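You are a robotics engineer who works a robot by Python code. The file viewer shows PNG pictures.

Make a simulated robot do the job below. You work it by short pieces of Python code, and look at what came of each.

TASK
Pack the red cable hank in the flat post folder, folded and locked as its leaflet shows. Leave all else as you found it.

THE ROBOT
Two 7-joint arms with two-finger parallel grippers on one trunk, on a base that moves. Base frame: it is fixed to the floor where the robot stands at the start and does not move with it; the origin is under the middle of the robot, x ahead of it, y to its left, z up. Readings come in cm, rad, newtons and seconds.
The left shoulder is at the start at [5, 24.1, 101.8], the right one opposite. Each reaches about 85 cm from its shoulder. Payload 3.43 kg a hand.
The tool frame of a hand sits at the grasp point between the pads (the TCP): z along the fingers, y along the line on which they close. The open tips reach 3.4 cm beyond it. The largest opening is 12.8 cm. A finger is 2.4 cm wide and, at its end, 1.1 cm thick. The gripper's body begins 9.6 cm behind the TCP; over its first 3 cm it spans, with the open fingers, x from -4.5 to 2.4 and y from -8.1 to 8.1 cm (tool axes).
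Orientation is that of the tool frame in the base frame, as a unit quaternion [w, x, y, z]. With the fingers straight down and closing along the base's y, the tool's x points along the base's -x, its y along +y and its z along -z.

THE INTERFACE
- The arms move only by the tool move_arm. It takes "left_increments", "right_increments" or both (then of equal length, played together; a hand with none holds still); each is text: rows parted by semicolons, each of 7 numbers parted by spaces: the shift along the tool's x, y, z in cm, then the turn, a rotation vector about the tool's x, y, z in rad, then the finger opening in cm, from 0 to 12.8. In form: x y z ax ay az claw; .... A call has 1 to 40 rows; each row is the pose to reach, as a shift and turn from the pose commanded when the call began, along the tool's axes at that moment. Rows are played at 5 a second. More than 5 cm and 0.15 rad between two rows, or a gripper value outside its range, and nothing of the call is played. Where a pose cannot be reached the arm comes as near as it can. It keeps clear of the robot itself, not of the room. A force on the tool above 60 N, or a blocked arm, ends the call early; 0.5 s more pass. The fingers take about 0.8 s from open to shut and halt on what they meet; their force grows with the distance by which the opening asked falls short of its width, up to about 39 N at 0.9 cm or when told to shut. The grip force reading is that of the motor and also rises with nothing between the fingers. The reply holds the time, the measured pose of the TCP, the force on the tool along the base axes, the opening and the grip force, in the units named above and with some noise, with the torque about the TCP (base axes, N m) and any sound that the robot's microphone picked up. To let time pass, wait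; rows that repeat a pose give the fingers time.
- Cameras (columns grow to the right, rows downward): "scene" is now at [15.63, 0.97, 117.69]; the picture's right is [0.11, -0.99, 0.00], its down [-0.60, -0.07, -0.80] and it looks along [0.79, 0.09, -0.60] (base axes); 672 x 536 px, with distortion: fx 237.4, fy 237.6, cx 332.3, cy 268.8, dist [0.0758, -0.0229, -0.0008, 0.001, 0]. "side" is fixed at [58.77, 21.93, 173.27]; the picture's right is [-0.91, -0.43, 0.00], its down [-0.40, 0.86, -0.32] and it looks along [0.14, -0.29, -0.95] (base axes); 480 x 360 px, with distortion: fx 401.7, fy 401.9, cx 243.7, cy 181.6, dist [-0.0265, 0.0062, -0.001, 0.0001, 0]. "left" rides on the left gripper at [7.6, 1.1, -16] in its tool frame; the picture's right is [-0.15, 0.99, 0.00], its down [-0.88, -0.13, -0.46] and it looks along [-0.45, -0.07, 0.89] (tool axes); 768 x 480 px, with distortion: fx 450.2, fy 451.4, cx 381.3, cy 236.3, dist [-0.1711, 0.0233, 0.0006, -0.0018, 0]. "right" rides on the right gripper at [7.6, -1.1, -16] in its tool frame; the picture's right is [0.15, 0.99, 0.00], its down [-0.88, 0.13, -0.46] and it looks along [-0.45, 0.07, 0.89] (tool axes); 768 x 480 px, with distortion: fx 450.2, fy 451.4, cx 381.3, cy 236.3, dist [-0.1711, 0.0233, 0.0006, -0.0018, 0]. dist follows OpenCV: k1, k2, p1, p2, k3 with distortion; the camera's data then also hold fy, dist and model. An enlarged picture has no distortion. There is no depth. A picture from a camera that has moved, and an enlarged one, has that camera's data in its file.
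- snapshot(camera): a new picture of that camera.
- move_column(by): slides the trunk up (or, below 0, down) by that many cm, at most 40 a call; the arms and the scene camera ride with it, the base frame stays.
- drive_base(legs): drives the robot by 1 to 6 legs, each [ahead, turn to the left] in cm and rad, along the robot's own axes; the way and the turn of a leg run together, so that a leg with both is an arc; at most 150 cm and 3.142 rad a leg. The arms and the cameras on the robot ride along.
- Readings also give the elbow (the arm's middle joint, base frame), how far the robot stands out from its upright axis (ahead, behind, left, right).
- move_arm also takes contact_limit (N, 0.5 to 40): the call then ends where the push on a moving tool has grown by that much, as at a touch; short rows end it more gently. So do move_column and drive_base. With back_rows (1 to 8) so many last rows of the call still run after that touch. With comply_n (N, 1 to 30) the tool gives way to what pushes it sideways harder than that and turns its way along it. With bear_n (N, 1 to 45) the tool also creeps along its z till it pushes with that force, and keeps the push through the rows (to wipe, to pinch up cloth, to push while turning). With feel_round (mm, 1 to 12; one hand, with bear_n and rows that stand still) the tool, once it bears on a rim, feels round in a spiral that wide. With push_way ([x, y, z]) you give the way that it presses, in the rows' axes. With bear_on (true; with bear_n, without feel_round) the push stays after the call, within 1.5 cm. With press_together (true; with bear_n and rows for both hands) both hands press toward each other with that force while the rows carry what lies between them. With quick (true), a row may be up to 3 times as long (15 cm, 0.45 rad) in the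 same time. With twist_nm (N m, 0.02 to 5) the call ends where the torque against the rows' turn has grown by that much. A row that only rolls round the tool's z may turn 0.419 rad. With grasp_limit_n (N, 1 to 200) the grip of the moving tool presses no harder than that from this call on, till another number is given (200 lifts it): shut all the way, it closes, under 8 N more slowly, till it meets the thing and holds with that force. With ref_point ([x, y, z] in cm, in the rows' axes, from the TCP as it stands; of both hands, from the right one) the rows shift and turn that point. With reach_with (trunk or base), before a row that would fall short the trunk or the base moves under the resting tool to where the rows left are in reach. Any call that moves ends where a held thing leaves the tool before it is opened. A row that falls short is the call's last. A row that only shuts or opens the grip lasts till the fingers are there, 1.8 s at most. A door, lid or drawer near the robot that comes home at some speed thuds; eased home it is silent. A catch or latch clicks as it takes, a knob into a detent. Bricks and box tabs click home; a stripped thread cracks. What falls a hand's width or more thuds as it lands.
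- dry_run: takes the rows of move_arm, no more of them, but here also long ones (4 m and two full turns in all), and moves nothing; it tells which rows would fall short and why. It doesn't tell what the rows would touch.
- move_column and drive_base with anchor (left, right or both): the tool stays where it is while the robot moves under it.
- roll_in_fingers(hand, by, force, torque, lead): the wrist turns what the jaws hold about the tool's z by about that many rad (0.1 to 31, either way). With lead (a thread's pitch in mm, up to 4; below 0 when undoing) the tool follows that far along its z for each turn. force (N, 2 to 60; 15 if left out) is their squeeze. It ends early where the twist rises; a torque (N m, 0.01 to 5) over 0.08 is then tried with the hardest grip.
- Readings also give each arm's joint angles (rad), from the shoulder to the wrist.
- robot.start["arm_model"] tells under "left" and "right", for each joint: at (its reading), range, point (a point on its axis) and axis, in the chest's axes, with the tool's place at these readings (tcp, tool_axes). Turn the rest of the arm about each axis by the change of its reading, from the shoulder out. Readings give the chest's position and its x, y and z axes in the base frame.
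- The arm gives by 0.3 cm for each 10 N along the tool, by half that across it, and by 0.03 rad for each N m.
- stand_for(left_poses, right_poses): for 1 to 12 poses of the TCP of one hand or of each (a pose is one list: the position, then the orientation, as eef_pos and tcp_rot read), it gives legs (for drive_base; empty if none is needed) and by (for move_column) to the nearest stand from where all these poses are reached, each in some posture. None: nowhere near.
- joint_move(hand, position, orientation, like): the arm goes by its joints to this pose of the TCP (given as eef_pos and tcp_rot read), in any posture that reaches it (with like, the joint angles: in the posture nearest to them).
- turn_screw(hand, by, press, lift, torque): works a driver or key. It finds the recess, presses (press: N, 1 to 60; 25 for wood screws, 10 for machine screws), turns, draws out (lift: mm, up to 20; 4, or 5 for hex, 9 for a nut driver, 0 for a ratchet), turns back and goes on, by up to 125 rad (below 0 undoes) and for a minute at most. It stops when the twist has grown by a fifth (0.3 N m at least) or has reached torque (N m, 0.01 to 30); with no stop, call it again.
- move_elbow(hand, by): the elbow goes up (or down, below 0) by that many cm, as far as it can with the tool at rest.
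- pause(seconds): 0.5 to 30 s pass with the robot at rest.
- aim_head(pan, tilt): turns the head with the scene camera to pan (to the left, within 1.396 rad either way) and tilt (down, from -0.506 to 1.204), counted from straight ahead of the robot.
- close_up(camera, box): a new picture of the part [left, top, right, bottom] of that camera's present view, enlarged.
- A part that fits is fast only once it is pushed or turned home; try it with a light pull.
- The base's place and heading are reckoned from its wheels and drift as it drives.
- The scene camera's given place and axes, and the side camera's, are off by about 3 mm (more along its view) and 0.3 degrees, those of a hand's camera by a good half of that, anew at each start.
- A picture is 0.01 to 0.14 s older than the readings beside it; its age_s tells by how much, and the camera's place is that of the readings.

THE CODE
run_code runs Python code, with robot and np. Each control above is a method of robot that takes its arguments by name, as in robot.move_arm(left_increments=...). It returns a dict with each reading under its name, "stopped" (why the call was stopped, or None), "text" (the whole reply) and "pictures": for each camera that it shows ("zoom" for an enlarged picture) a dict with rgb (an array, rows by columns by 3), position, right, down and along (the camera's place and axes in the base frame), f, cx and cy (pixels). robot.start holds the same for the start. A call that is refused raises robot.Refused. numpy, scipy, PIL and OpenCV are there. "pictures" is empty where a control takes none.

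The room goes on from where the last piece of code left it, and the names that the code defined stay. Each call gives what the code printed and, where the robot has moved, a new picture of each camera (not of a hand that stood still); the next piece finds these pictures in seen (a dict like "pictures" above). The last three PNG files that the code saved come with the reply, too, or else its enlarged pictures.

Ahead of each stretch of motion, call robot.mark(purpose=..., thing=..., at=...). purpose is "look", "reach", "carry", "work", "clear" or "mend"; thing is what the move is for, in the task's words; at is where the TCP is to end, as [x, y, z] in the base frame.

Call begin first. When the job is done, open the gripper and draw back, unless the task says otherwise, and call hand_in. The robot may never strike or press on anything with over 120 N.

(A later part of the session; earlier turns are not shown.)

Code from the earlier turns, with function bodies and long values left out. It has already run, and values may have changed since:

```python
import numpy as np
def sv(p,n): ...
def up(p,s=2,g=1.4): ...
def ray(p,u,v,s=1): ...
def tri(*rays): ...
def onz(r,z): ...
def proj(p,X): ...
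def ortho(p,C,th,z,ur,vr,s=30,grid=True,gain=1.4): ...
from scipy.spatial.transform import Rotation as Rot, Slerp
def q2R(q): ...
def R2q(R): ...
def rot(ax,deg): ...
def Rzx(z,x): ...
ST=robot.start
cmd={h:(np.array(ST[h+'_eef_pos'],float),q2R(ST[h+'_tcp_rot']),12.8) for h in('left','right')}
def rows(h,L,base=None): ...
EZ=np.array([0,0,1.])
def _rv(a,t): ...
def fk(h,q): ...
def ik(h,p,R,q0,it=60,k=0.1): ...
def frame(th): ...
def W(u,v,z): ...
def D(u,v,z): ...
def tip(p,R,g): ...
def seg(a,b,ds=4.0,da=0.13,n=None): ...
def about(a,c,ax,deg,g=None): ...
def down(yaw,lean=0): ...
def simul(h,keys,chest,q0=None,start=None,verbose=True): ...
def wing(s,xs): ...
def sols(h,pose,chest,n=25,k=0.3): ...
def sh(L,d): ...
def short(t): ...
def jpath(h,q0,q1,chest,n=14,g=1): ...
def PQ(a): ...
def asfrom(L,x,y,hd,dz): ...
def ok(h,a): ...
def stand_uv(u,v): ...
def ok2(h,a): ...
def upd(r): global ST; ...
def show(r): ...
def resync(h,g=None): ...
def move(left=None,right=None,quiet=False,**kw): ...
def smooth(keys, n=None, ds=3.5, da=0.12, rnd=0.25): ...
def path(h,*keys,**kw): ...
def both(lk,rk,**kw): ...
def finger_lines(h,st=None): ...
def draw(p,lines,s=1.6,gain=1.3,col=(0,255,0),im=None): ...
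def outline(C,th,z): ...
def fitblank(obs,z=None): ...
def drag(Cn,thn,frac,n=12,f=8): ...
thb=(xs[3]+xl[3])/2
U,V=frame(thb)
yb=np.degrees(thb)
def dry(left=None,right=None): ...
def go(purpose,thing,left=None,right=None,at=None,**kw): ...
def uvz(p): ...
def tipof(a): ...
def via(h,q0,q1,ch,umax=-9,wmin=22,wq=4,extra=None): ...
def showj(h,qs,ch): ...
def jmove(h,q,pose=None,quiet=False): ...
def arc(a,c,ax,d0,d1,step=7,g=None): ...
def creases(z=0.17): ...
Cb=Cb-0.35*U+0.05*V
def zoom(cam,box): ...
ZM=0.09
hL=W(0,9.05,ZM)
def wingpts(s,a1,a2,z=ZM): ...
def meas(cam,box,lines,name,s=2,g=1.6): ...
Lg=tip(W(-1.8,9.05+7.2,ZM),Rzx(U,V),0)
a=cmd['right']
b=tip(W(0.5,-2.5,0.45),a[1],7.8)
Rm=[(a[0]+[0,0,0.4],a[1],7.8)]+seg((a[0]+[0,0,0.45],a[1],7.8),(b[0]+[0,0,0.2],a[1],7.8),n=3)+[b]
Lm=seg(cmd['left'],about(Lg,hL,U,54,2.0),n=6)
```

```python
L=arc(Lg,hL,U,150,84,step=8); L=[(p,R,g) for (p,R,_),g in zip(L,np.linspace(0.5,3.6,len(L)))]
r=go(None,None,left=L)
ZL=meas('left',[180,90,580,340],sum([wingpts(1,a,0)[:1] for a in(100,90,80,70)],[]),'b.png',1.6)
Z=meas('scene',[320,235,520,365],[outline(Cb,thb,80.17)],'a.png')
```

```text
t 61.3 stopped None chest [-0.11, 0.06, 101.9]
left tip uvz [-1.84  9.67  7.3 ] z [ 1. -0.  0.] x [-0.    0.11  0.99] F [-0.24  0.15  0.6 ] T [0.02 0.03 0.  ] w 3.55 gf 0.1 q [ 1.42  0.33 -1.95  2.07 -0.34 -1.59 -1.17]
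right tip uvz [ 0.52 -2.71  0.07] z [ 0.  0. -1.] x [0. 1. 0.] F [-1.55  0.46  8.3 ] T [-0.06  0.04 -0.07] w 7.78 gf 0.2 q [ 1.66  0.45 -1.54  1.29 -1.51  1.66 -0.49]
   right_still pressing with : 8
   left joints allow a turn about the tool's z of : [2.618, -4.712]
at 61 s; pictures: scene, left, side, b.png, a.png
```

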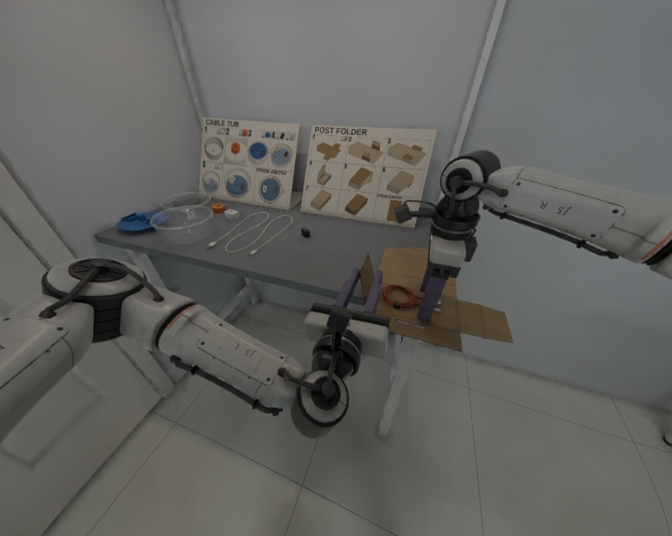

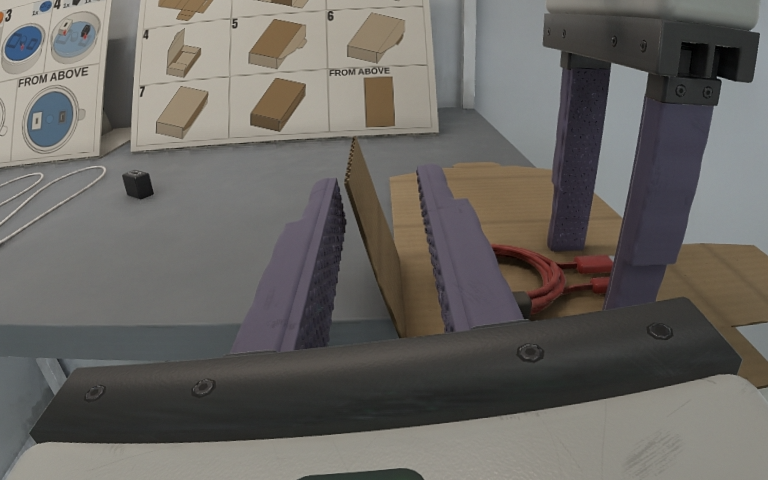

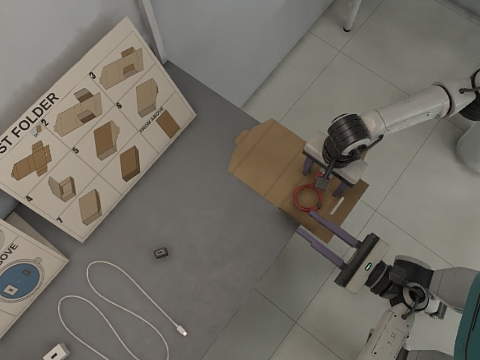

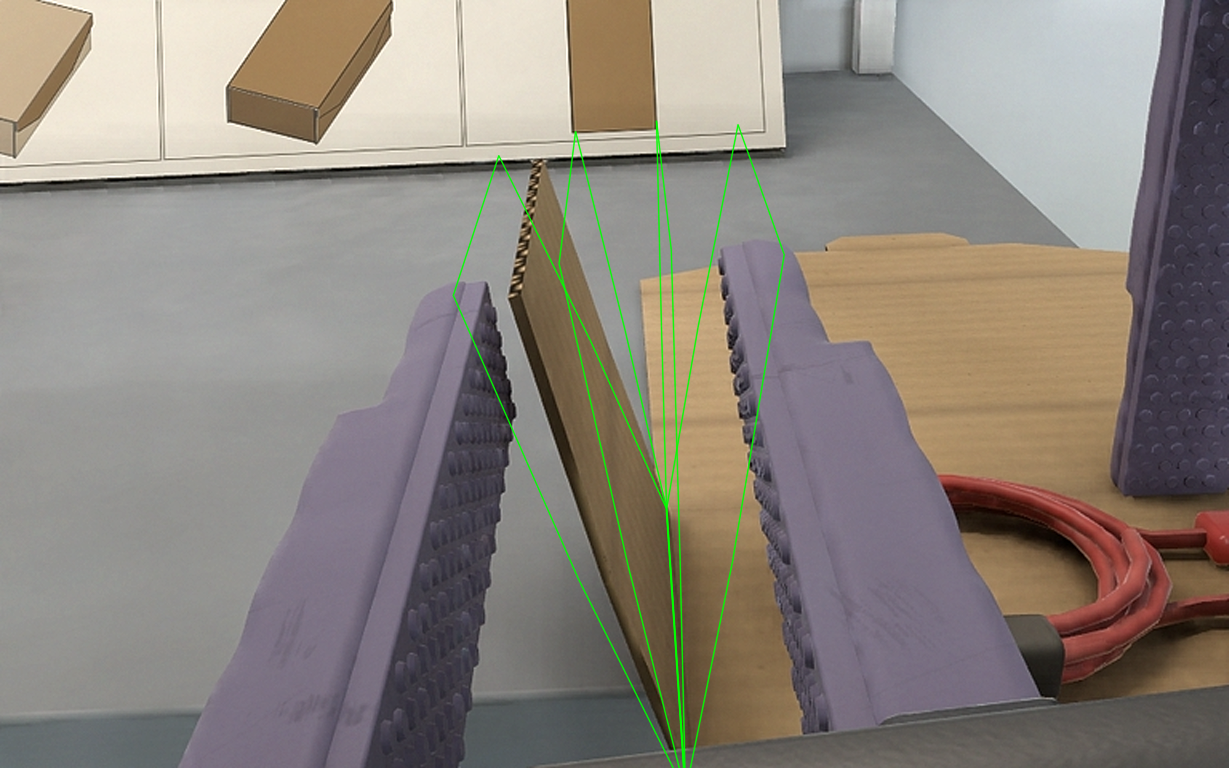

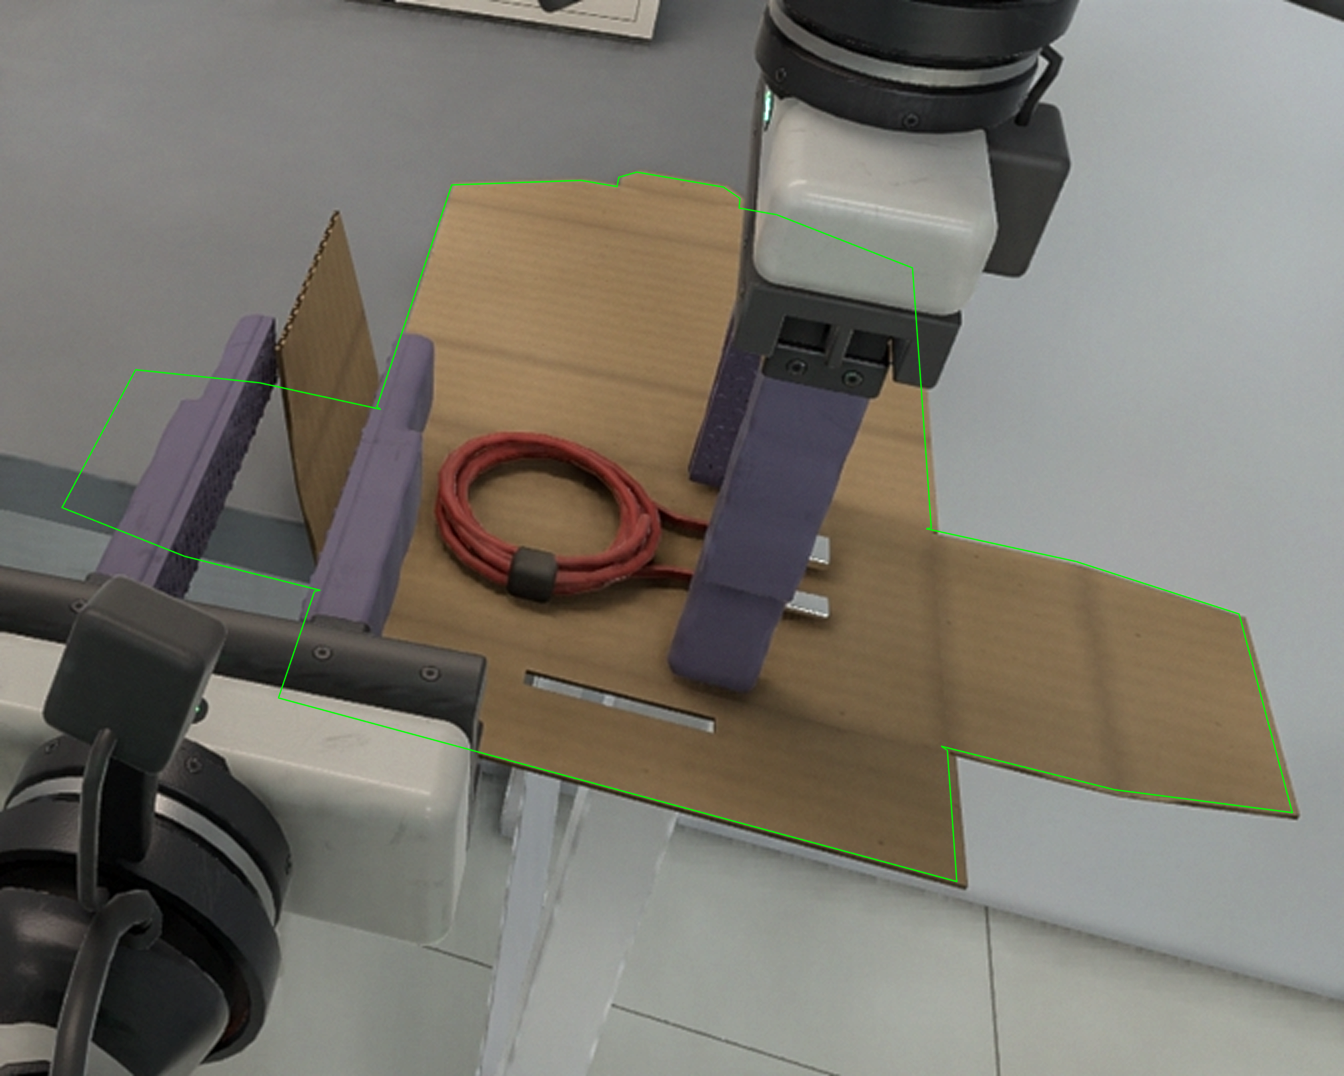

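```python
HO=0.08
Cb=Cb-0.08*V
def wpose(s,a1,a2,g=0,r=2.8,ut=-1.8,xs=1):
    a=tip(W(ut,s*(13.5+r),ZM),Rzx(U,xs*V),g)
    a=about(a,W(0,s*13.5,ZM+HO),U,s*a2); return about(a,W(0,s*9.05,ZM+HO),U,s*a1)
L=[wpose(1,80,0,2),wpose(1,76,0,0),wpose(1,76,0,0)]+[wpose(1,76-8*t,140*t) for t in np.arange(1,18)/17]+[wpose(1,68,140)]*2
r=go('work','left top flap of the post folder',left=L,grasp_limit_n=5)
Z=meas('scene',[320,245,450,349],[outline(Cb,thb,80.17)]+wingpts(1,68,140),'a.png')
```

```text
t 67.8 stopped None chest [-0.07, 0.08, 101.61]
left tip uvz [-1.79  8.14  3.2 ] z [ 1. -0.  0.] x [-0.   -0.88 -0.47] F [-0.32 -2.13  3.8 ] T [-0.04  0.05 -0.01] w 0.14 gf 4.6 q [ 1.8  -0.1  -2.45  1.96  0.03 -1.71 -2.71]
right tip uvz [ 0.53 -2.6   0.07] z [ 0.  0. -1.] x [0. 1. 0.] F [0.34 1.62 8.9 ] T [-0.01 -0.01 -0.06] w 7.78 gf 0.1 q [ 1.66  0.45 -1.54  1.29 -1.51  1.66 -0.49]
   left_mean force : [-0.21, -2.02, 3.26]
   right_mean force : [-0.31, 1.34, 8.28]
   right_still pressing with : 8
   left joints allow a turn about the tool's z of : [0.349, -6.283]
at 68 s; pictures: scene, left, side, a.png
```

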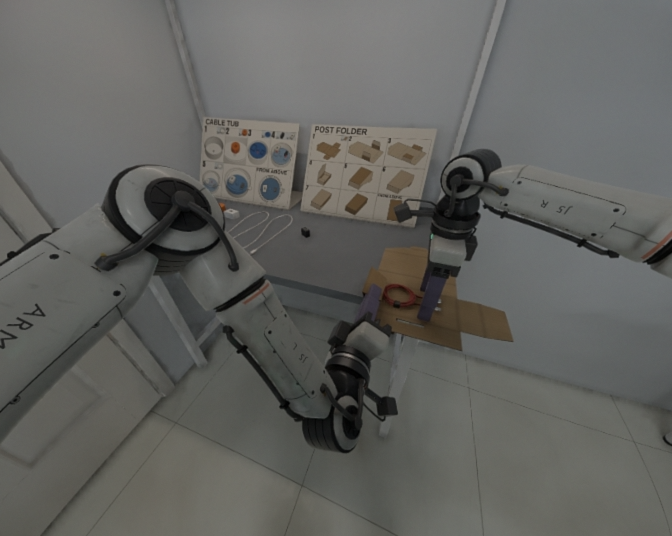

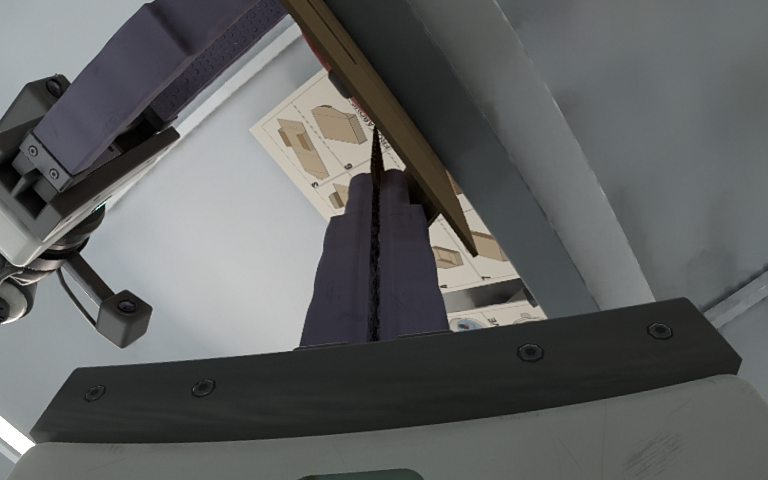

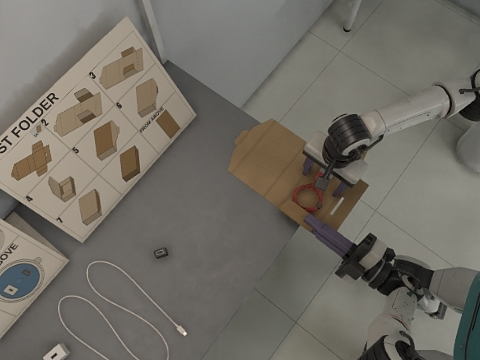

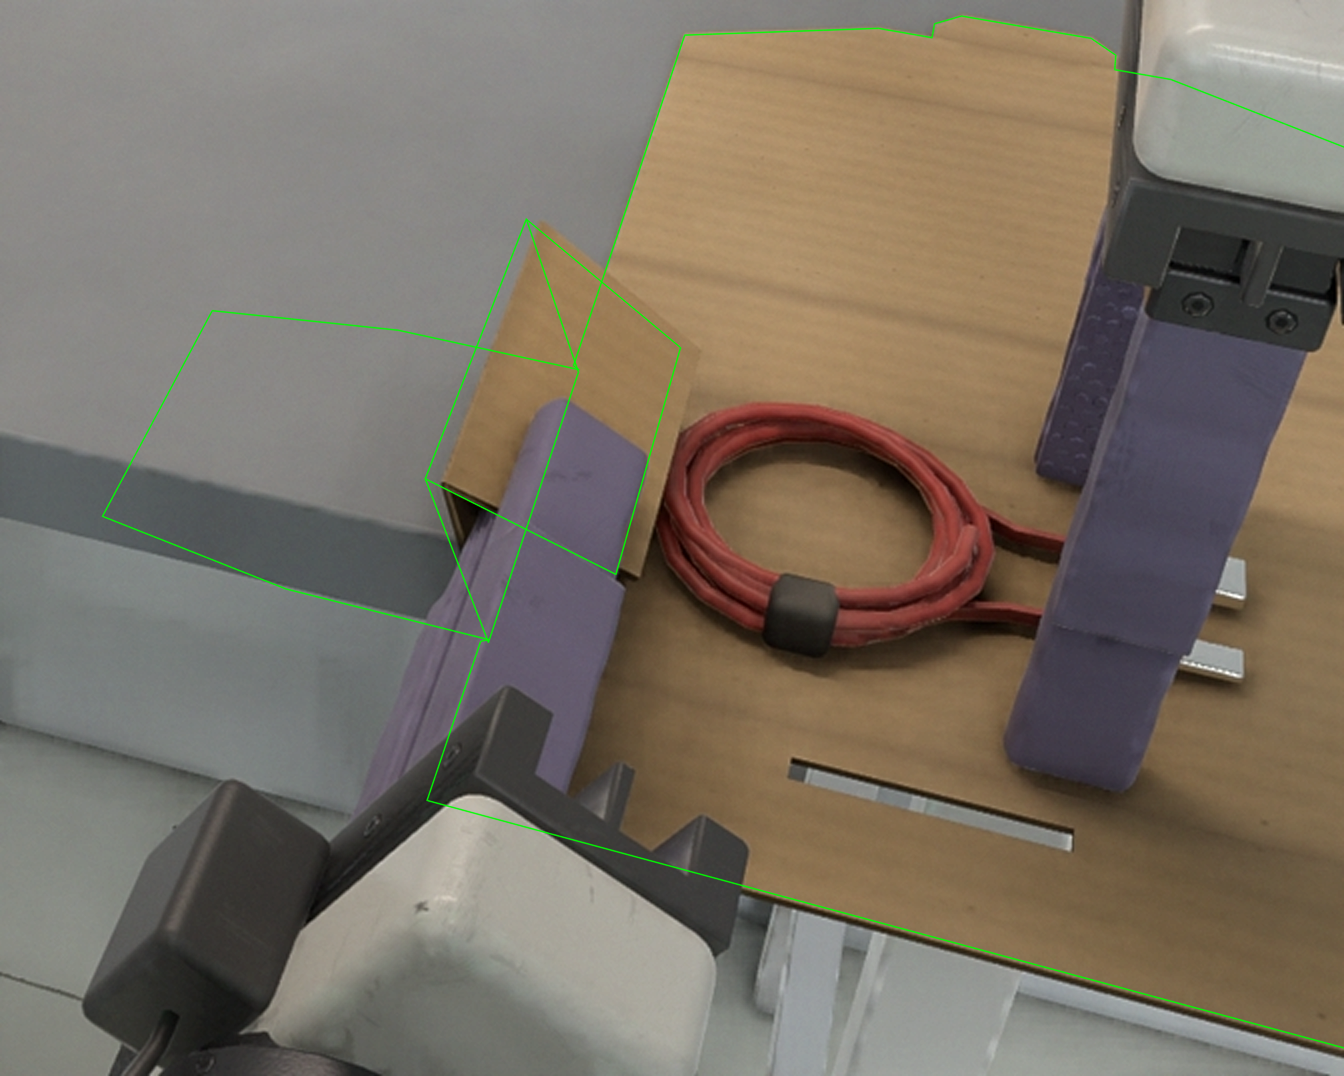

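```python
L=[wpose(1,68+7*t,140-70*t,g) for t,g in zip(np.arange(1,9)/8,[0,0,0,0.5,0.9,1.3,1.7,2])]
a=L[-1]
RLh=rot(EZ,-30)@Rzx(U,V)
Lh=tip(W(-2.95,5.8,ZM),RLh,1.8); Lh0=(Lh[0]-9.3*RLh[:,2],RLh,2)
k1=(a[0]-4.2*U,a[1],2); k2=tip(W(-11.5,10,3.5),rot(EZ,-15)@rot(U,70)@Rzx(U,V),2)
L+=smooth([a,k1,k2,Lh0],ds=3,da=0.125)
print(len(L),dry(left=L[:-1]+[Lh0,Lh])['text'] if len(L)<40 else '')
r=go('reach','base panel of the post folder',left=L,at=Lh[0])
Z=meas('scene',[300,235,470,371],[outline(Cb,thb,80.17)]+wingpts(1,75,68),'a.png')
ZL=meas('left',[240,85,520,260],[outline(Cb,thb,80.17)]+finger_lines('left'),'b.png',1.6)
```

```text
33 left hand would fall short: row 28, 29, 30, 31, 32, 33, 34 (row 28: joint 6, 7 at its end (1 is at the shoulder); short by 0.2 cm and 2.95 rad; another posture of the arm reaches the last pose; with reach_with the robot looks for a place from which the rows are in reach)
Traceback (most recent call last):
  File "code39", line 8, in <module>
    r=go('reach','base panel of the post folder',left=L,at=Lh[0])
  File "code26", line 9, in go
    if not tx.startswith('every'): raise RuntimeError(tx)
                                   ^^^^^^^^^^^^^^^^^^^^^^
RuntimeError: left hand would fall short: row 28, 29, 30, 31, 32, 33 (row 28: joint 6, 7 at its end (1 is at the shoulder); short by 0.2 cm and 2.95 rad; another posture of the arm reaches the last pose; with reach_with the robot looks for a place from which the rows are in reach)
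at 68 s; pictures: scene, side
```

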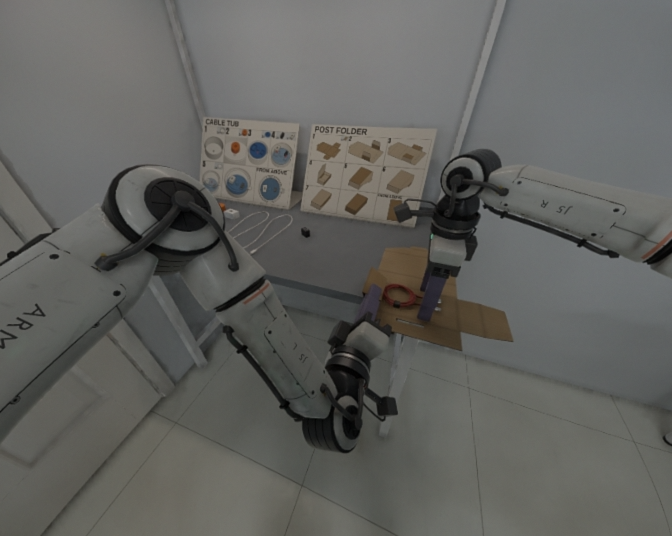

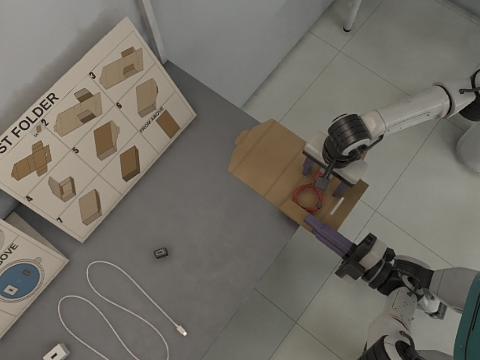

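```python
def rows(h,L,base=None):
    p0,R0,_=base or cmd[h]; out=[]; prev=np.zeros(3)
    for p,R,g in L:
        d=R0.T@(p-p0); a=Rot.from_matrix(R0.T@R).as_rotvec(); n=np.linalg.norm(a)
        if n>1e-6:
            b=a*(1-2*np.pi/n)
            if np.linalg.norm(b-prev)<np.linalg.norm(a-prev): a=b
        prev=a; out.append('%.4f %.4f %.4f %.5f %.5f %.5f %.3f'%(*d,*a,g))
    return '; '.join(out)
print(dry(left=L+[Lh])['text'])
r=go('reach','base panel of the post folder',left=L,at=Lh[0])
Z=meas('scene',[300,235,470,371],[outline(Cb,thb,80.17)]+wingpts(1,75,68),'a.png')
ZL=meas('left',[240,85,520,260],[outline(Cb,thb,80.17)]+finger_lines('left'),'b.png',1.6)
```

```text
every row is in reach
t 74.9 stopped None chest [-0.07, -0.02, 101.78]
left tip uvz [-11.16  10.49   0.02] z [ 0.87 -0.5   0.  ] x [0.5  0.87 0.  ] F [0.15 0.24 0.1 ] T [ 0.   -0.01  0.01] w 1.97 gf 0.1 q [ 1.06  0.89 -1.87  2.2  -1.05 -0.79  0.47]
right tip uvz [ 0.55 -2.63  0.07] z [ 0.  0. -1.] x [0. 1. 0.] F [-0.59  1.2   8.1 ] T [-0.02  0.07  0.  ] w 7.78 gf 0.0 q [ 1.66  0.45 -1.54  1.29 -1.51  1.66 -0.49]
   right_still pressing with : 8
   left joints allow a turn about the tool's z of : [3.665, -5.585]
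at 75 s; pictures: scene, left, side, a.png, b.png
```

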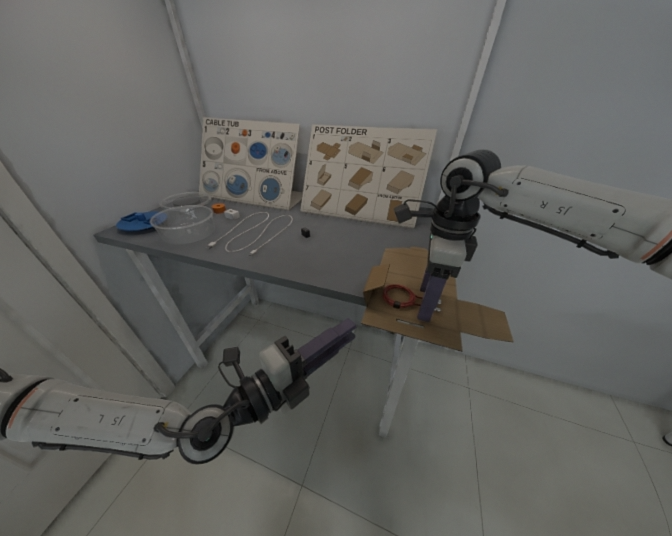

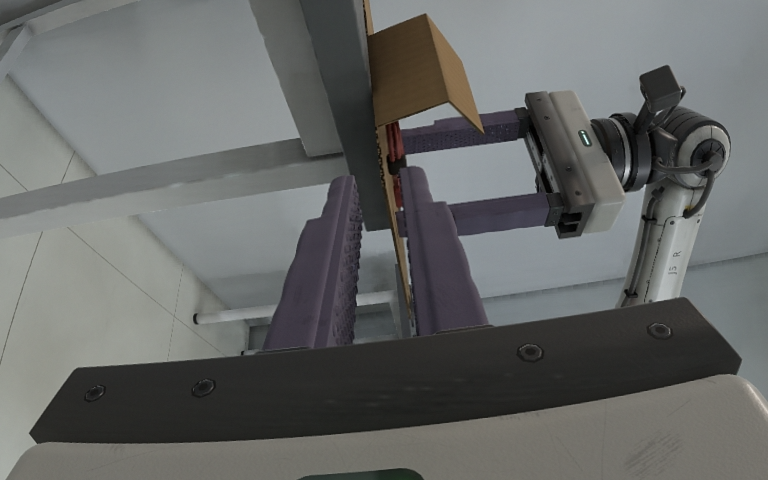

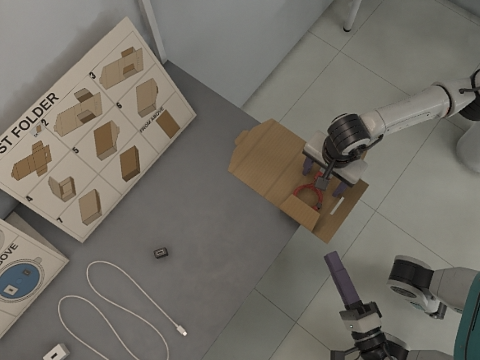

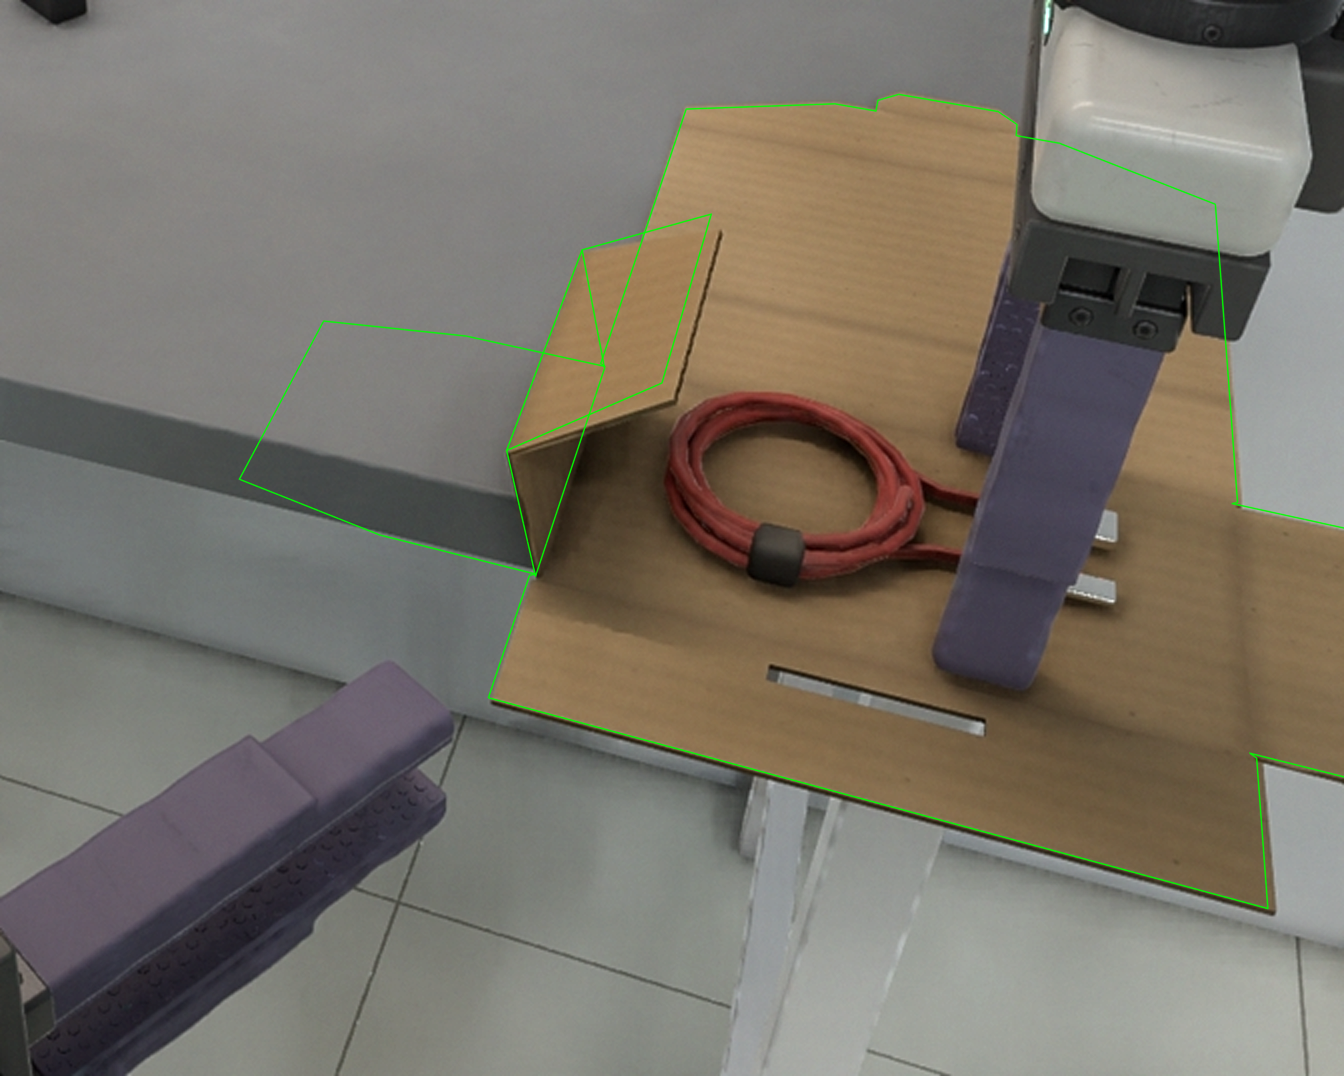

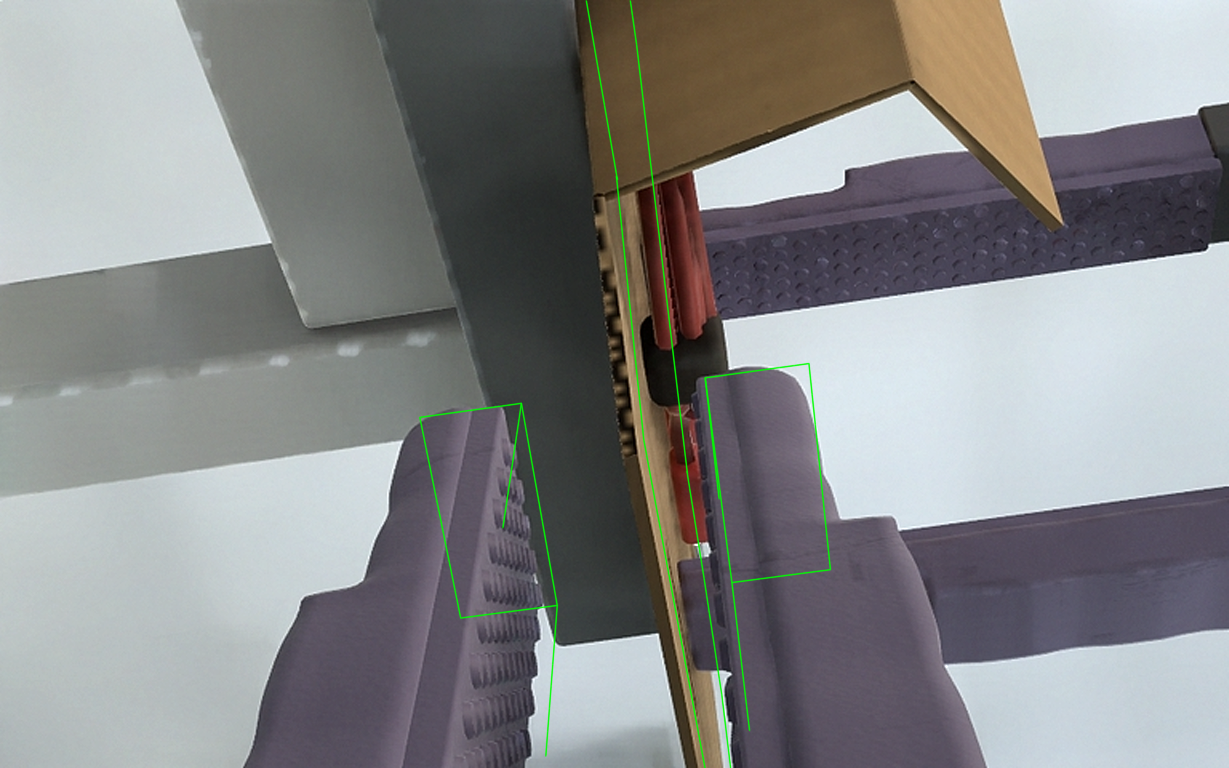

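```python
Lh=tip(W(-2.95,5.8,0.03),RLh,1.6)
go(None,None,left=seg(cmd['left'],Lh,n=5)+[(Lh[0],RLh,0)]*2,grasp_limit_n=25)
a=cmd['right']
Rpre=wpose(-1,0,0,2.2,ut=-7.2,xs=-1)
k1=(a[0]+[0,0,3.5],a[1],7.8); k2=tip(W(-8,-13,8),rot(V,-30)@down(yb-70,0),2.2)
go('reach','right side wall of the post folder',right=path('right',k1,k2),at=Rpre[0])
ch=np.array(ST['chest position'])
for seed in ([0.0,0.85,-0.95,2.19,-1.17,-1.29,0.13],[0.5,1.1,-1.4,2.2,-1.1,-1.6,0.3]):
    q1,e,ps=ik('right',Rpre[0]-ch,Rpre[1],seed,k=0); print(q1,e,ps[3]+ch)
    simul('right',[('g',wpose(-1,0,0,xs=-1)),('75',wpose(-1,75,0,xs=-1)),('150',wpose(-1,150,0,xs=-1)),('76',wpose(-1,76,0,xs=-1)),('f70',wpose(-1,72,70,xs=-1)),('f140',wpose(-1,68,140,xs=-1))],ch,q1)
```

```text
t 77.9 stopped None chest [-0.09, -0.02, 101.75]
left tip uvz [-2.84  5.96  0.01] z [ 0.87 -0.5   0.  ] x [0.5  0.87 0.  ] F [-1.01 -0.96  3.2 ] T [-0.    0.02 -0.02] w 0.18 gf 23.3 q [ 1.12  0.62 -1.8   1.93 -0.9  -0.73  0.46]
right tip uvz [ 0.55 -2.63  0.06] z [ 0.  0. -1.] x [0. 1. 0.] F [0.07 0.12 8.5 ] T [-0.06 -0.   -0.05] w 7.77 gf 0.1 q [ 1.66  0.45 -1.54  1.29 -1.51  1.66 -0.49]
   left_mean force : [-0.25, -0.68, 2.33]
   right_mean force : [-0.24, 0.95, 7.87]
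   right_still pressing with : 8
   left joints allow a turn about the tool's z of : [4.014, -5.236]
t 80.0 stopped None chest [-0.03, -0.04, 101.75]
left tip uvz [-2.79  5.77  0.18] z [ 0.86 -0.5   0.01] x [0.5  0.86 0.  ] F [-0.9  -0.52  2.6 ] T [ 0.02 -0.09 -0.04] w 0.18 gf 23.8 q [ 1.12  0.62 -1.8   1.93 -0.9  -0.73  0.46]
right tip uvz [ -8.11 -12.98   7.45] z [ 0.5   0.01 -0.86] x [-0.3   0.94 -0.17] F [ 0.37  0.19 -0.7 ] T [ 0.04 -0.06  0.02] w 4.65 gf 0.1 q [ 1.84  0.98 -1.5   2.33 -1.78  1.68 -0.38]
   right joints allow a turn about the tool's z of : [3.316, -2.618]
[-0.04  0.89 -0.94  2.41 -1.12 -1.39 -0.03] 3.49747008148345e-14 [  5.27 -47.29  81.02]
g          [ 0.    0.84 -0.78  2.3  -0.99 -1.24 -0.06] err 0.0 worst 0.0 elb [  6. -46.  80.] wr [ 23. -21.  80.]
75         [ 0.17  0.6  -0.78  2.41 -0.86 -1.35 -1.76] err 0.0 worst 0.0 elb [ 11. -40.  76.] wr [ 24. -16.  87.]
150        [ 0.64  0.51 -1.33  2.17 -0.84 -1.7  -2.81] err 0.0 worst 0.0 elb [ 22. -38.  80.] wr [26. -8. 84.]
76         [ 0.17  0.59 -0.77  2.41 -0.87 -1.35 -1.78] err 0.0 worst 0.0 elb [ 11. -40.  76.] wr [ 25. -16.  87.]
f70        [ 0.56  0.69 -1.21  2.34 -0.8  -1.64 -2.7 ] err 0.0 worst 0.0 elb [ 19. -42.  81.] wr [ 25. -13.  86.]
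f140       [ 1.53  0.49 -2.32  2.27 -0.24 -2.01 -3.  ] err 3.9 worst 3.9 elb [ 33. -38.  99.] wr [ 25. -13.  83.]
[ 0.44  1.   -1.46  2.41 -1.02 -1.66  0.12] 2.75924899227002e-14 [ 12.92 -49.25  85.26]
g          [ 0.32  0.97 -1.15  2.3  -0.92 -1.44  0.08] err 0.0 worst 0.0 elb [ 12. -49.  84.] wr [ 23. -21.  80.]
75         [ 0.24  0.65 -0.86  2.41 -0.85 -1.42 -1.7 ] err 0.0 worst 0.0 elb [ 12. -42.  77.] wr [ 24. -16.  87.]
150        [ 0.64  0.51 -1.34  2.17 -0.84 -1.7  -2.81] err 0.0 worst 0.0 elb [ 22. -38.  80.] wr [26. -8. 84.]
76         [ 0.17  0.59 -0.77  2.41 -0.87 -1.35 -1.78] err 0.0 worst 0.0 elb [ 11. -40.  76.] wr [ 25. -16.  87.]
f70        [ 0.56  0.69 -1.21  2.34 -0.8  -1.64 -2.7 ] err 0.0 worst 0.0 elb [ 19. -42.  81.] wr [ 25. -13.  86.]
f140       [ 1.53  0.49 -2.32  2.27 -0.24 -2.01 -3.  ] err 3.9 worst 3.9 elb [ 33. -38.  99.] wr [ 25. -13.  83.]
at 80 s; pictures: scene, right, left, side
```

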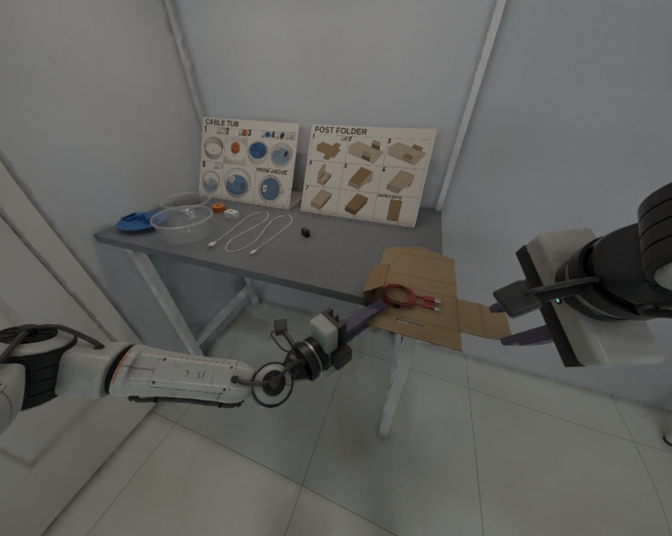

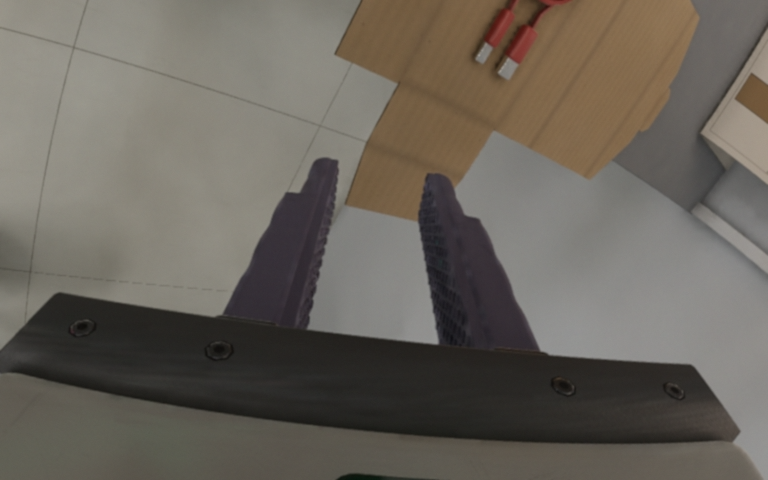

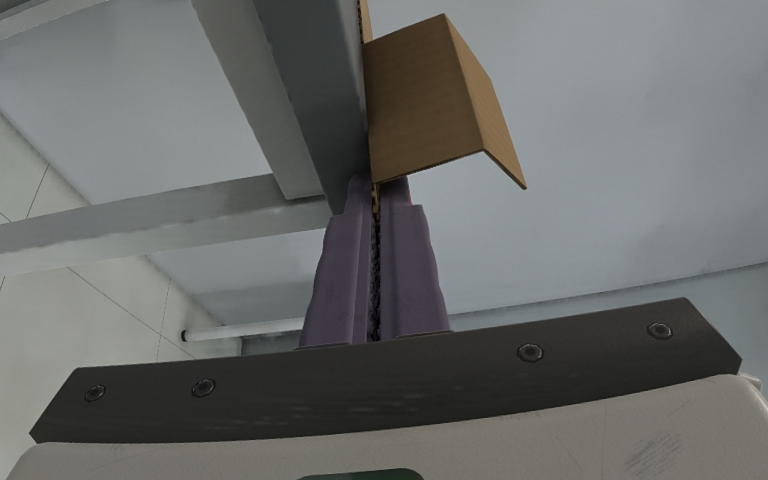

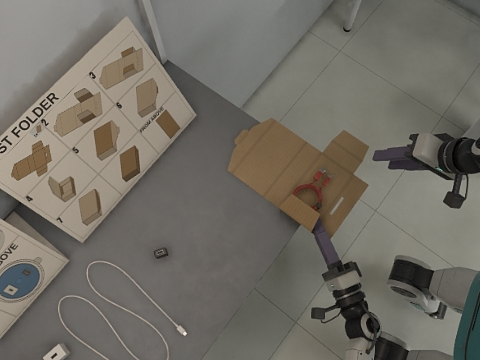

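```python
Rpre=wpose(-1,0,0,2.2,ut=-7.2,xs=1)
for seed in ([-0.3,0.4,-0.5,2.3,-1.0,-0.8,2.8],[0.0,0.85,-0.95,2.19,-1.17,-1.29,2.95]):
    q1,e,ps=ik('right',Rpre[0]-ch,Rpre[1],seed,k=0); print(q1,e,ps[3]+ch)
    simul('right',[('g',wpose(-1,0,0)),('75',wpose(-1,75,0)),('150',wpose(-1,150,0)),('76',wpose(-1,76,0)),('f70',wpose(-1,72,70)),('f140',wpose(-1,68,140))],ch,q1)
def pdir(psi): return np.cos(np.radians(psi))*U+np.sin(np.radians(psi))*EZ
LB,LL_,LF,LT=4.65,9.85,3.5,1.5
def chain(b,l,f,t):
    p=[W(4.8,0,ZM)]; psi=0
    for a,n in zip((b,l,f,t),(LB,LL_,LF,LT)): psi+=a; p.append(p[-1]+n*pdir(psi))
    return p
def spose(P,psi,v,g=0,yaw=0,xs=-1):
    d=pdir(psi); z=np.cos(np.radians(yaw))*V+np.sin(np.radians(yaw))*d
    return tip(P+v*V,Rzx(z,xs*d),g)
def lidp(b,l,r,v,yaw,g=0): return spose(chain(b,l,0,0)[1]+r*pdir(b+l),b+l,v,g,yaw)
K=[('lid0',lidp(0,0,2.5,-7.7,25)),('b45',lidp(45,0,2.5,-7.7,25)),('b90',lidp(90,0,2.5,-7.7,25)),('l45',lidp(90,45,6,-7,10)),('tab',lidp(90,88,15.2,0,0)),('t55',spose(chain(90,88,0,0)[3]+1.9*pdir(233),233,0)),('t110',spose(chain(90,88,0,0)[3]+1.9*pdir(288),288,0))]
for o in sols('right',K[0][1],ch)[:5]: print('  %.2f'%o[0],o[1],o[2].round(0))
q2_,e,ps=ik('right',K[0][1][0]-ch,K[0][1][1],[0.8,0.3,-0.5,1,-1.2,1.0,2.8],k=0.2); print(q2_,e)
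simul('right',K,ch,q2_)
```

```text
[-0.48  0.45 -0.41  2.41 -1.22 -0.86  2.87] 1.9331440781125017e-14 [ -6.58 -36.81  75.84]
g          [-0.41  0.06 -0.14  2.3  -0.91 -0.5   2.42] err 0.0 worst 0.0 elb [ -5. -26.  73.] wr [ 23. -21.  80.]
75         [-0.06  0.33 -0.53  2.41 -0.9  -1.09  1.15] err 0.0 worst 0.0 elb [  5. -33.  72.] wr [ 24. -16.  87.]
150        [ 0.12  0.25 -0.82  2.17 -1.1  -1.23  0.01] err 0.0 worst 0.0 elb [ 10. -30.  72.] wr [26. -8. 84.]
76         [-0.09  0.26 -0.49  2.41 -0.9  -1.03  1.08] err 0.0 worst 0.0 elb [  4. -31.  72.] wr [ 25. -16.  87.]
f70        [ 0.06  0.37 -0.69  2.34 -0.97 -1.21  0.09] err 0.0 worst 0.0 elb [  8. -34.  73.] wr [ 25. -13.  86.]
f140       [ 0.05  0.43 -0.75  2.27 -1.03 -1.2  -0.92] err 0.0 worst 0.0 elb [  8. -36.  73.] wr [ 25. -13.  83.]
[-0.29  0.72 -0.65  2.41 -1.18 -1.17  3.  ] 0.11781228487793735 [ -0.41 -43.75  78.25]
g          [-0.38  0.22 -0.22  2.3  -0.99 -0.63  2.59] err 0.0 worst 0.0 elb [ -4. -30.  73.] wr [ 23. -21.  80.]
75         [-0.05  0.34 -0.54  2.41 -0.9  -1.09  1.16] err 0.0 worst 0.0 elb [  5. -34.  72.] wr [ 24. -16.  87.]
150        [ 0.12  0.25 -0.82  2.17 -1.1  -1.23  0.01] err 0.0 worst 0.0 elb [ 10. -30.  72.] wr [26. -8. 84.]
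76         [-0.09  0.26 -0.49  2.41 -0.9  -1.03  1.08] err 0.0 worst 0.0 elb [  4. -31.  72.] wr [ 25. -16.  87.]
f70        [ 0.06  0.37 -0.69  2.34 -0.97 -1.21  0.09] err 0.0 worst 0.0 elb [  8. -34.  73.] wr [ 25. -13.  86.]
f140       [ 0.05  0.43 -0.75  2.27 -1.03 -1.2  -0.92] err 0.0 worst 0.0 elb [  8. -36.  73.] wr [ 25. -13.  83.]
  0.72 [ 0.46  0.32  0.21  1.23  1.69 -1.21  0.2 ] [ 20. -34.  76.]
  0.61 [ 1.19  0.98 -1.7   1.23  0.52  0.78  2.39] [ 22. -49.  94.]
  0.49 [ 1.37  0.95 -2.01  1.23 -2.38 -0.84 -0.87] [ 24. -48.  97.]
  0.09 [ 1.03 -0.22  1.45  1.23  0.43 -1.92 -0.18] [ 31. -19.  86.]
  0.06 [ 0.46  0.34  0.18  1.23 -1.42  1.19 -2.94] [ 20. -35.  77.]
[ 1.1   0.99 -1.56  1.23  0.41  0.75  2.46] 2.1548258784078412e-14
lid0       [ 1.13  0.99 -1.62  1.23  0.45  0.76  2.43] err 0.0 worst 0.0 elb [ 22. -49.  94.] wr [ 48. -43.  80.]
b45        [ 0.94  0.88 -1.33  1.07  0.42  1.09  1.71] err 0.0 worst 0.0 elb [ 22. -47.  90.] wr [ 49. -44.  77.]
b90        [ 0.89  0.72 -1.12  0.8   0.16  1.5   1.13] err 0.0 worst 0.0 elb [ 25. -43.  87.] wr [ 52. -44.  76.]
l45        [ 0.93  0.93 -1.03  1.15 -0.17  1.34  0.6 ] err 0.0 worst 0.0 elb [ 22. -48.  91.] wr [ 51. -46.  86.]
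tab        [ 0.55  1.14 -0.87  1.87 -0.28  0.73 -0.17] err 0.0 worst 0.0 elb [ 14. -52.  90.] wr [ 39. -36.  85.]
t55        [ 0.39  1.03 -0.66  1.82 -0.48  0.8  -1.01] err 0.0 worst 0.0 elb [ 13. -50.  87.] wr [ 39. -36.  84.]
t110       [ 0.3   0.85 -0.42  1.74 -0.74  0.94 -1.78] err 0.0 worst 0.0 elb [ 13. -47.  82.] wr [ 41. -36.  83.]
at 80 s; pictures: none, as the robot has not moved
```

```python
q1,e,ps=ik('right',Rpre[0]-ch,Rpre[1],[-0.5,0.35,-0.35,2.41,-1.22,-0.75,2.78],k=0); print(q1,e,ps[3]+ch)
qm=via('right',ST['right_joint angles'],q1,ch,wmin=17,extra=lambda t,R:max(0,t[0]+7.2)**2+max(0,t[1]+12.5)**2)
showj('right',[ST['right_joint angles'],qm,q1],ch)
print(short(dry(right=[Rpre])['text']))
```

```text
[-0.53  0.34 -0.34  2.41 -1.22 -0.75  2.81] 3.174232747983587e-14 [ -8.21 -33.98  75.39]
[-0.53  1.93  0.04  2.12 -1.22  0.33  1.22]
[[-10.27 -11.56 -11.79 -11.23 -10.23  -9.01  -7.76  -6.9 ]
 [-11.18 -10.82 -11.98 -14.27 -16.91 -18.89 -19.22 -17.25]
 [  2.74  -0.3   -2.36  -3.88  -4.97  -5.77  -6.6   -7.92]
 [  0.32   0.2    0.16   0.18   0.22   0.27   0.3    0.3 ]
 [  0.2    0.36   0.47   0.53   0.54   0.53   0.53   0.54]
 [ -0.93  -0.91  -0.87  -0.83  -0.81  -0.8   -0.8   -0.78]
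 [ 32.87  33.8   33.68  32.86  31.96  31.56  31.98  33.08]
 [-23.89 -28.21 -32.46 -36.22 -39.09 -40.75 -40.97 -39.65]
 [107.75 104.27 101.01  98.48  96.84  95.84  94.88  93.23]]
[-0.53  0.34 -0.34  2.41 -1.22 -0.75  2.81]
[[ -7.28  -7.31  -7.06  -6.67  -6.31  -6.17  -6.42  -7.2 ]
 [-14.81 -12.84 -11.59 -11.19 -11.65 -12.84 -14.51 -16.3 ]
 [ -7.67  -6.65  -5.1   -3.34  -1.7   -0.46   0.17   0.09]
 [  0.39   0.49   0.61   0.73   0.84   0.92   0.98   1.  ]
 [  0.67   0.74   0.74   0.67   0.55   0.38   0.19   0.  ]
 [ -0.64  -0.47  -0.3   -0.15  -0.03   0.04   0.05   0.  ]
 [ 30.29  27.55  24.99  22.74  20.88  19.47  18.52  18.02]
 [-39.99 -39.15 -37.27 -34.53 -31.17 -27.46 -23.67 -20.08]
 [ 89.47  85.97  82.96  80.63  79.13  78.54  78.87  80.09]]
right hand would fall short: row 1 (row 1: joint 4 at its end (1 is at the shoulder); short by 9.2 cm and 0.89 rad; another posture of the arm reaches the last pose)
at 81 s; pictures: scene, right, side
```

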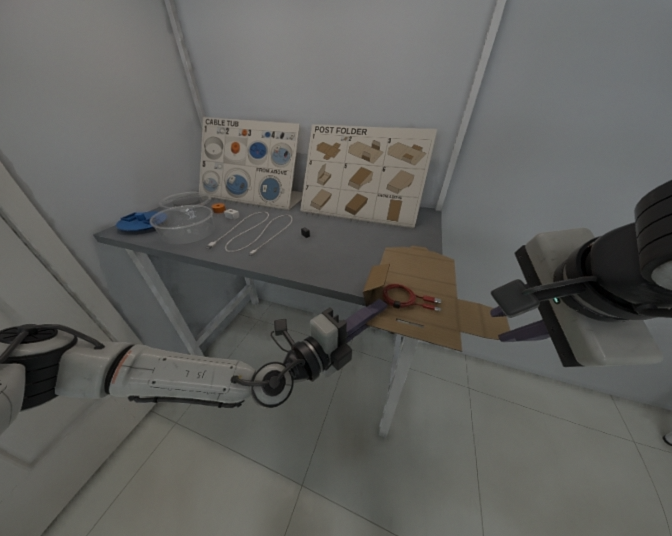

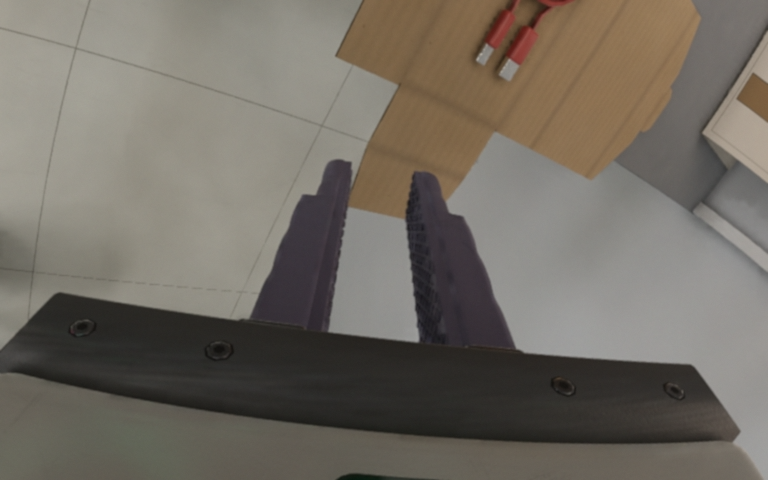

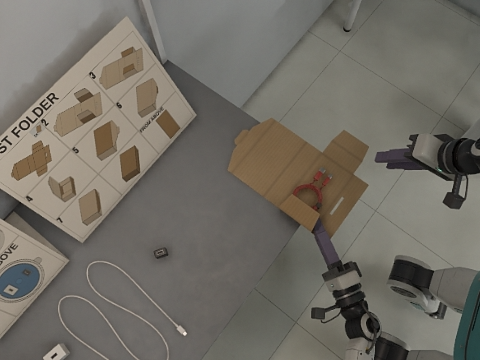

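```python
Rpre=tip(W(-7.2,-20.5,ZM),Rzx(U,V),2.2)
q1,e,ps=ik('right',Rpre[0]-ch,Rpre[1],[-0.55,0.35,-0.25,2.41,-1.22,-0.6,2.78],k=0); print(q1,e,ps[3]+ch)
qm=via('right',ST['right_joint angles'],q1,ch,wmin=15,extra=lambda t,R:3*max(0,t[0]+7.5)**2+3*max(0,t[1]+15.5)**2*(t[2]<5))
showj('right',[ST['right_joint angles'],qm,q1],ch)
```

```text
[-0.64  0.36 -0.15  2.44 -1.16 -0.62  2.87] 1.4817623660219895e-14 [-10.92 -34.78  77.26]
[ 0.15  0.97 -1.27  2.36 -0.36  0.94  1.23]
[[-16.25 -25.88 -35.49 -43.68 -49.48 -52.44 -52.74 -51.13]
 [-10.92  -9.21  -7.72  -6.23  -4.6   -2.79  -0.86   1.03]
 [ -0.67  -5.34  -6.39  -4.34  -0.24   4.6    8.83  11.4 ]
 [  0.16  -0.2   -0.53  -0.78  -0.9   -0.89  -0.77  -0.55]
 [  0.07   0.14   0.2    0.27   0.35   0.44   0.55   0.66]
 [ -0.98  -0.97  -0.82  -0.57  -0.26   0.06   0.33   0.51]
 [ 32.05  32.23  31.47  29.82  27.34  24.12  20.27  15.94]
 [-19.89 -19.88 -19.88 -19.89 -19.92 -19.95 -20.   -20.05]
 [105.91 100.85  95.87  91.13  86.81  83.03  79.92  77.58]]
[-0.64  0.36 -0.15  2.44 -1.16 -0.62  2.87]
[[-48.12 -43.05 -36.19 -28.19 -20.08 -13.09  -8.47  -7.2 ]
 [  5.71   9.46  11.44  10.88   7.25   0.45  -9.12 -20.5 ]
 [  9.96   8.89   7.99   6.96   5.56   3.75   1.75   0.09]
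 [ -0.45  -0.28  -0.04   0.24   0.52   0.77   0.94   1.  ]
 [  0.78   0.89   0.95   0.94   0.83   0.63   0.34  -0.  ]
 [  0.43   0.36   0.3    0.25   0.19   0.12   0.05  -0.  ]
 [ 16.51  17.09  17.63  18.08  18.35  18.33  17.93  17.06]
 [-18.82 -18.1  -17.9  -18.24 -19.09 -20.41 -22.13 -24.17]
 [ 78.38  79.15  79.81  80.29  80.54  80.57  80.39  80.09]]
at 81 s; pictures: none, as the robot has not moved
```

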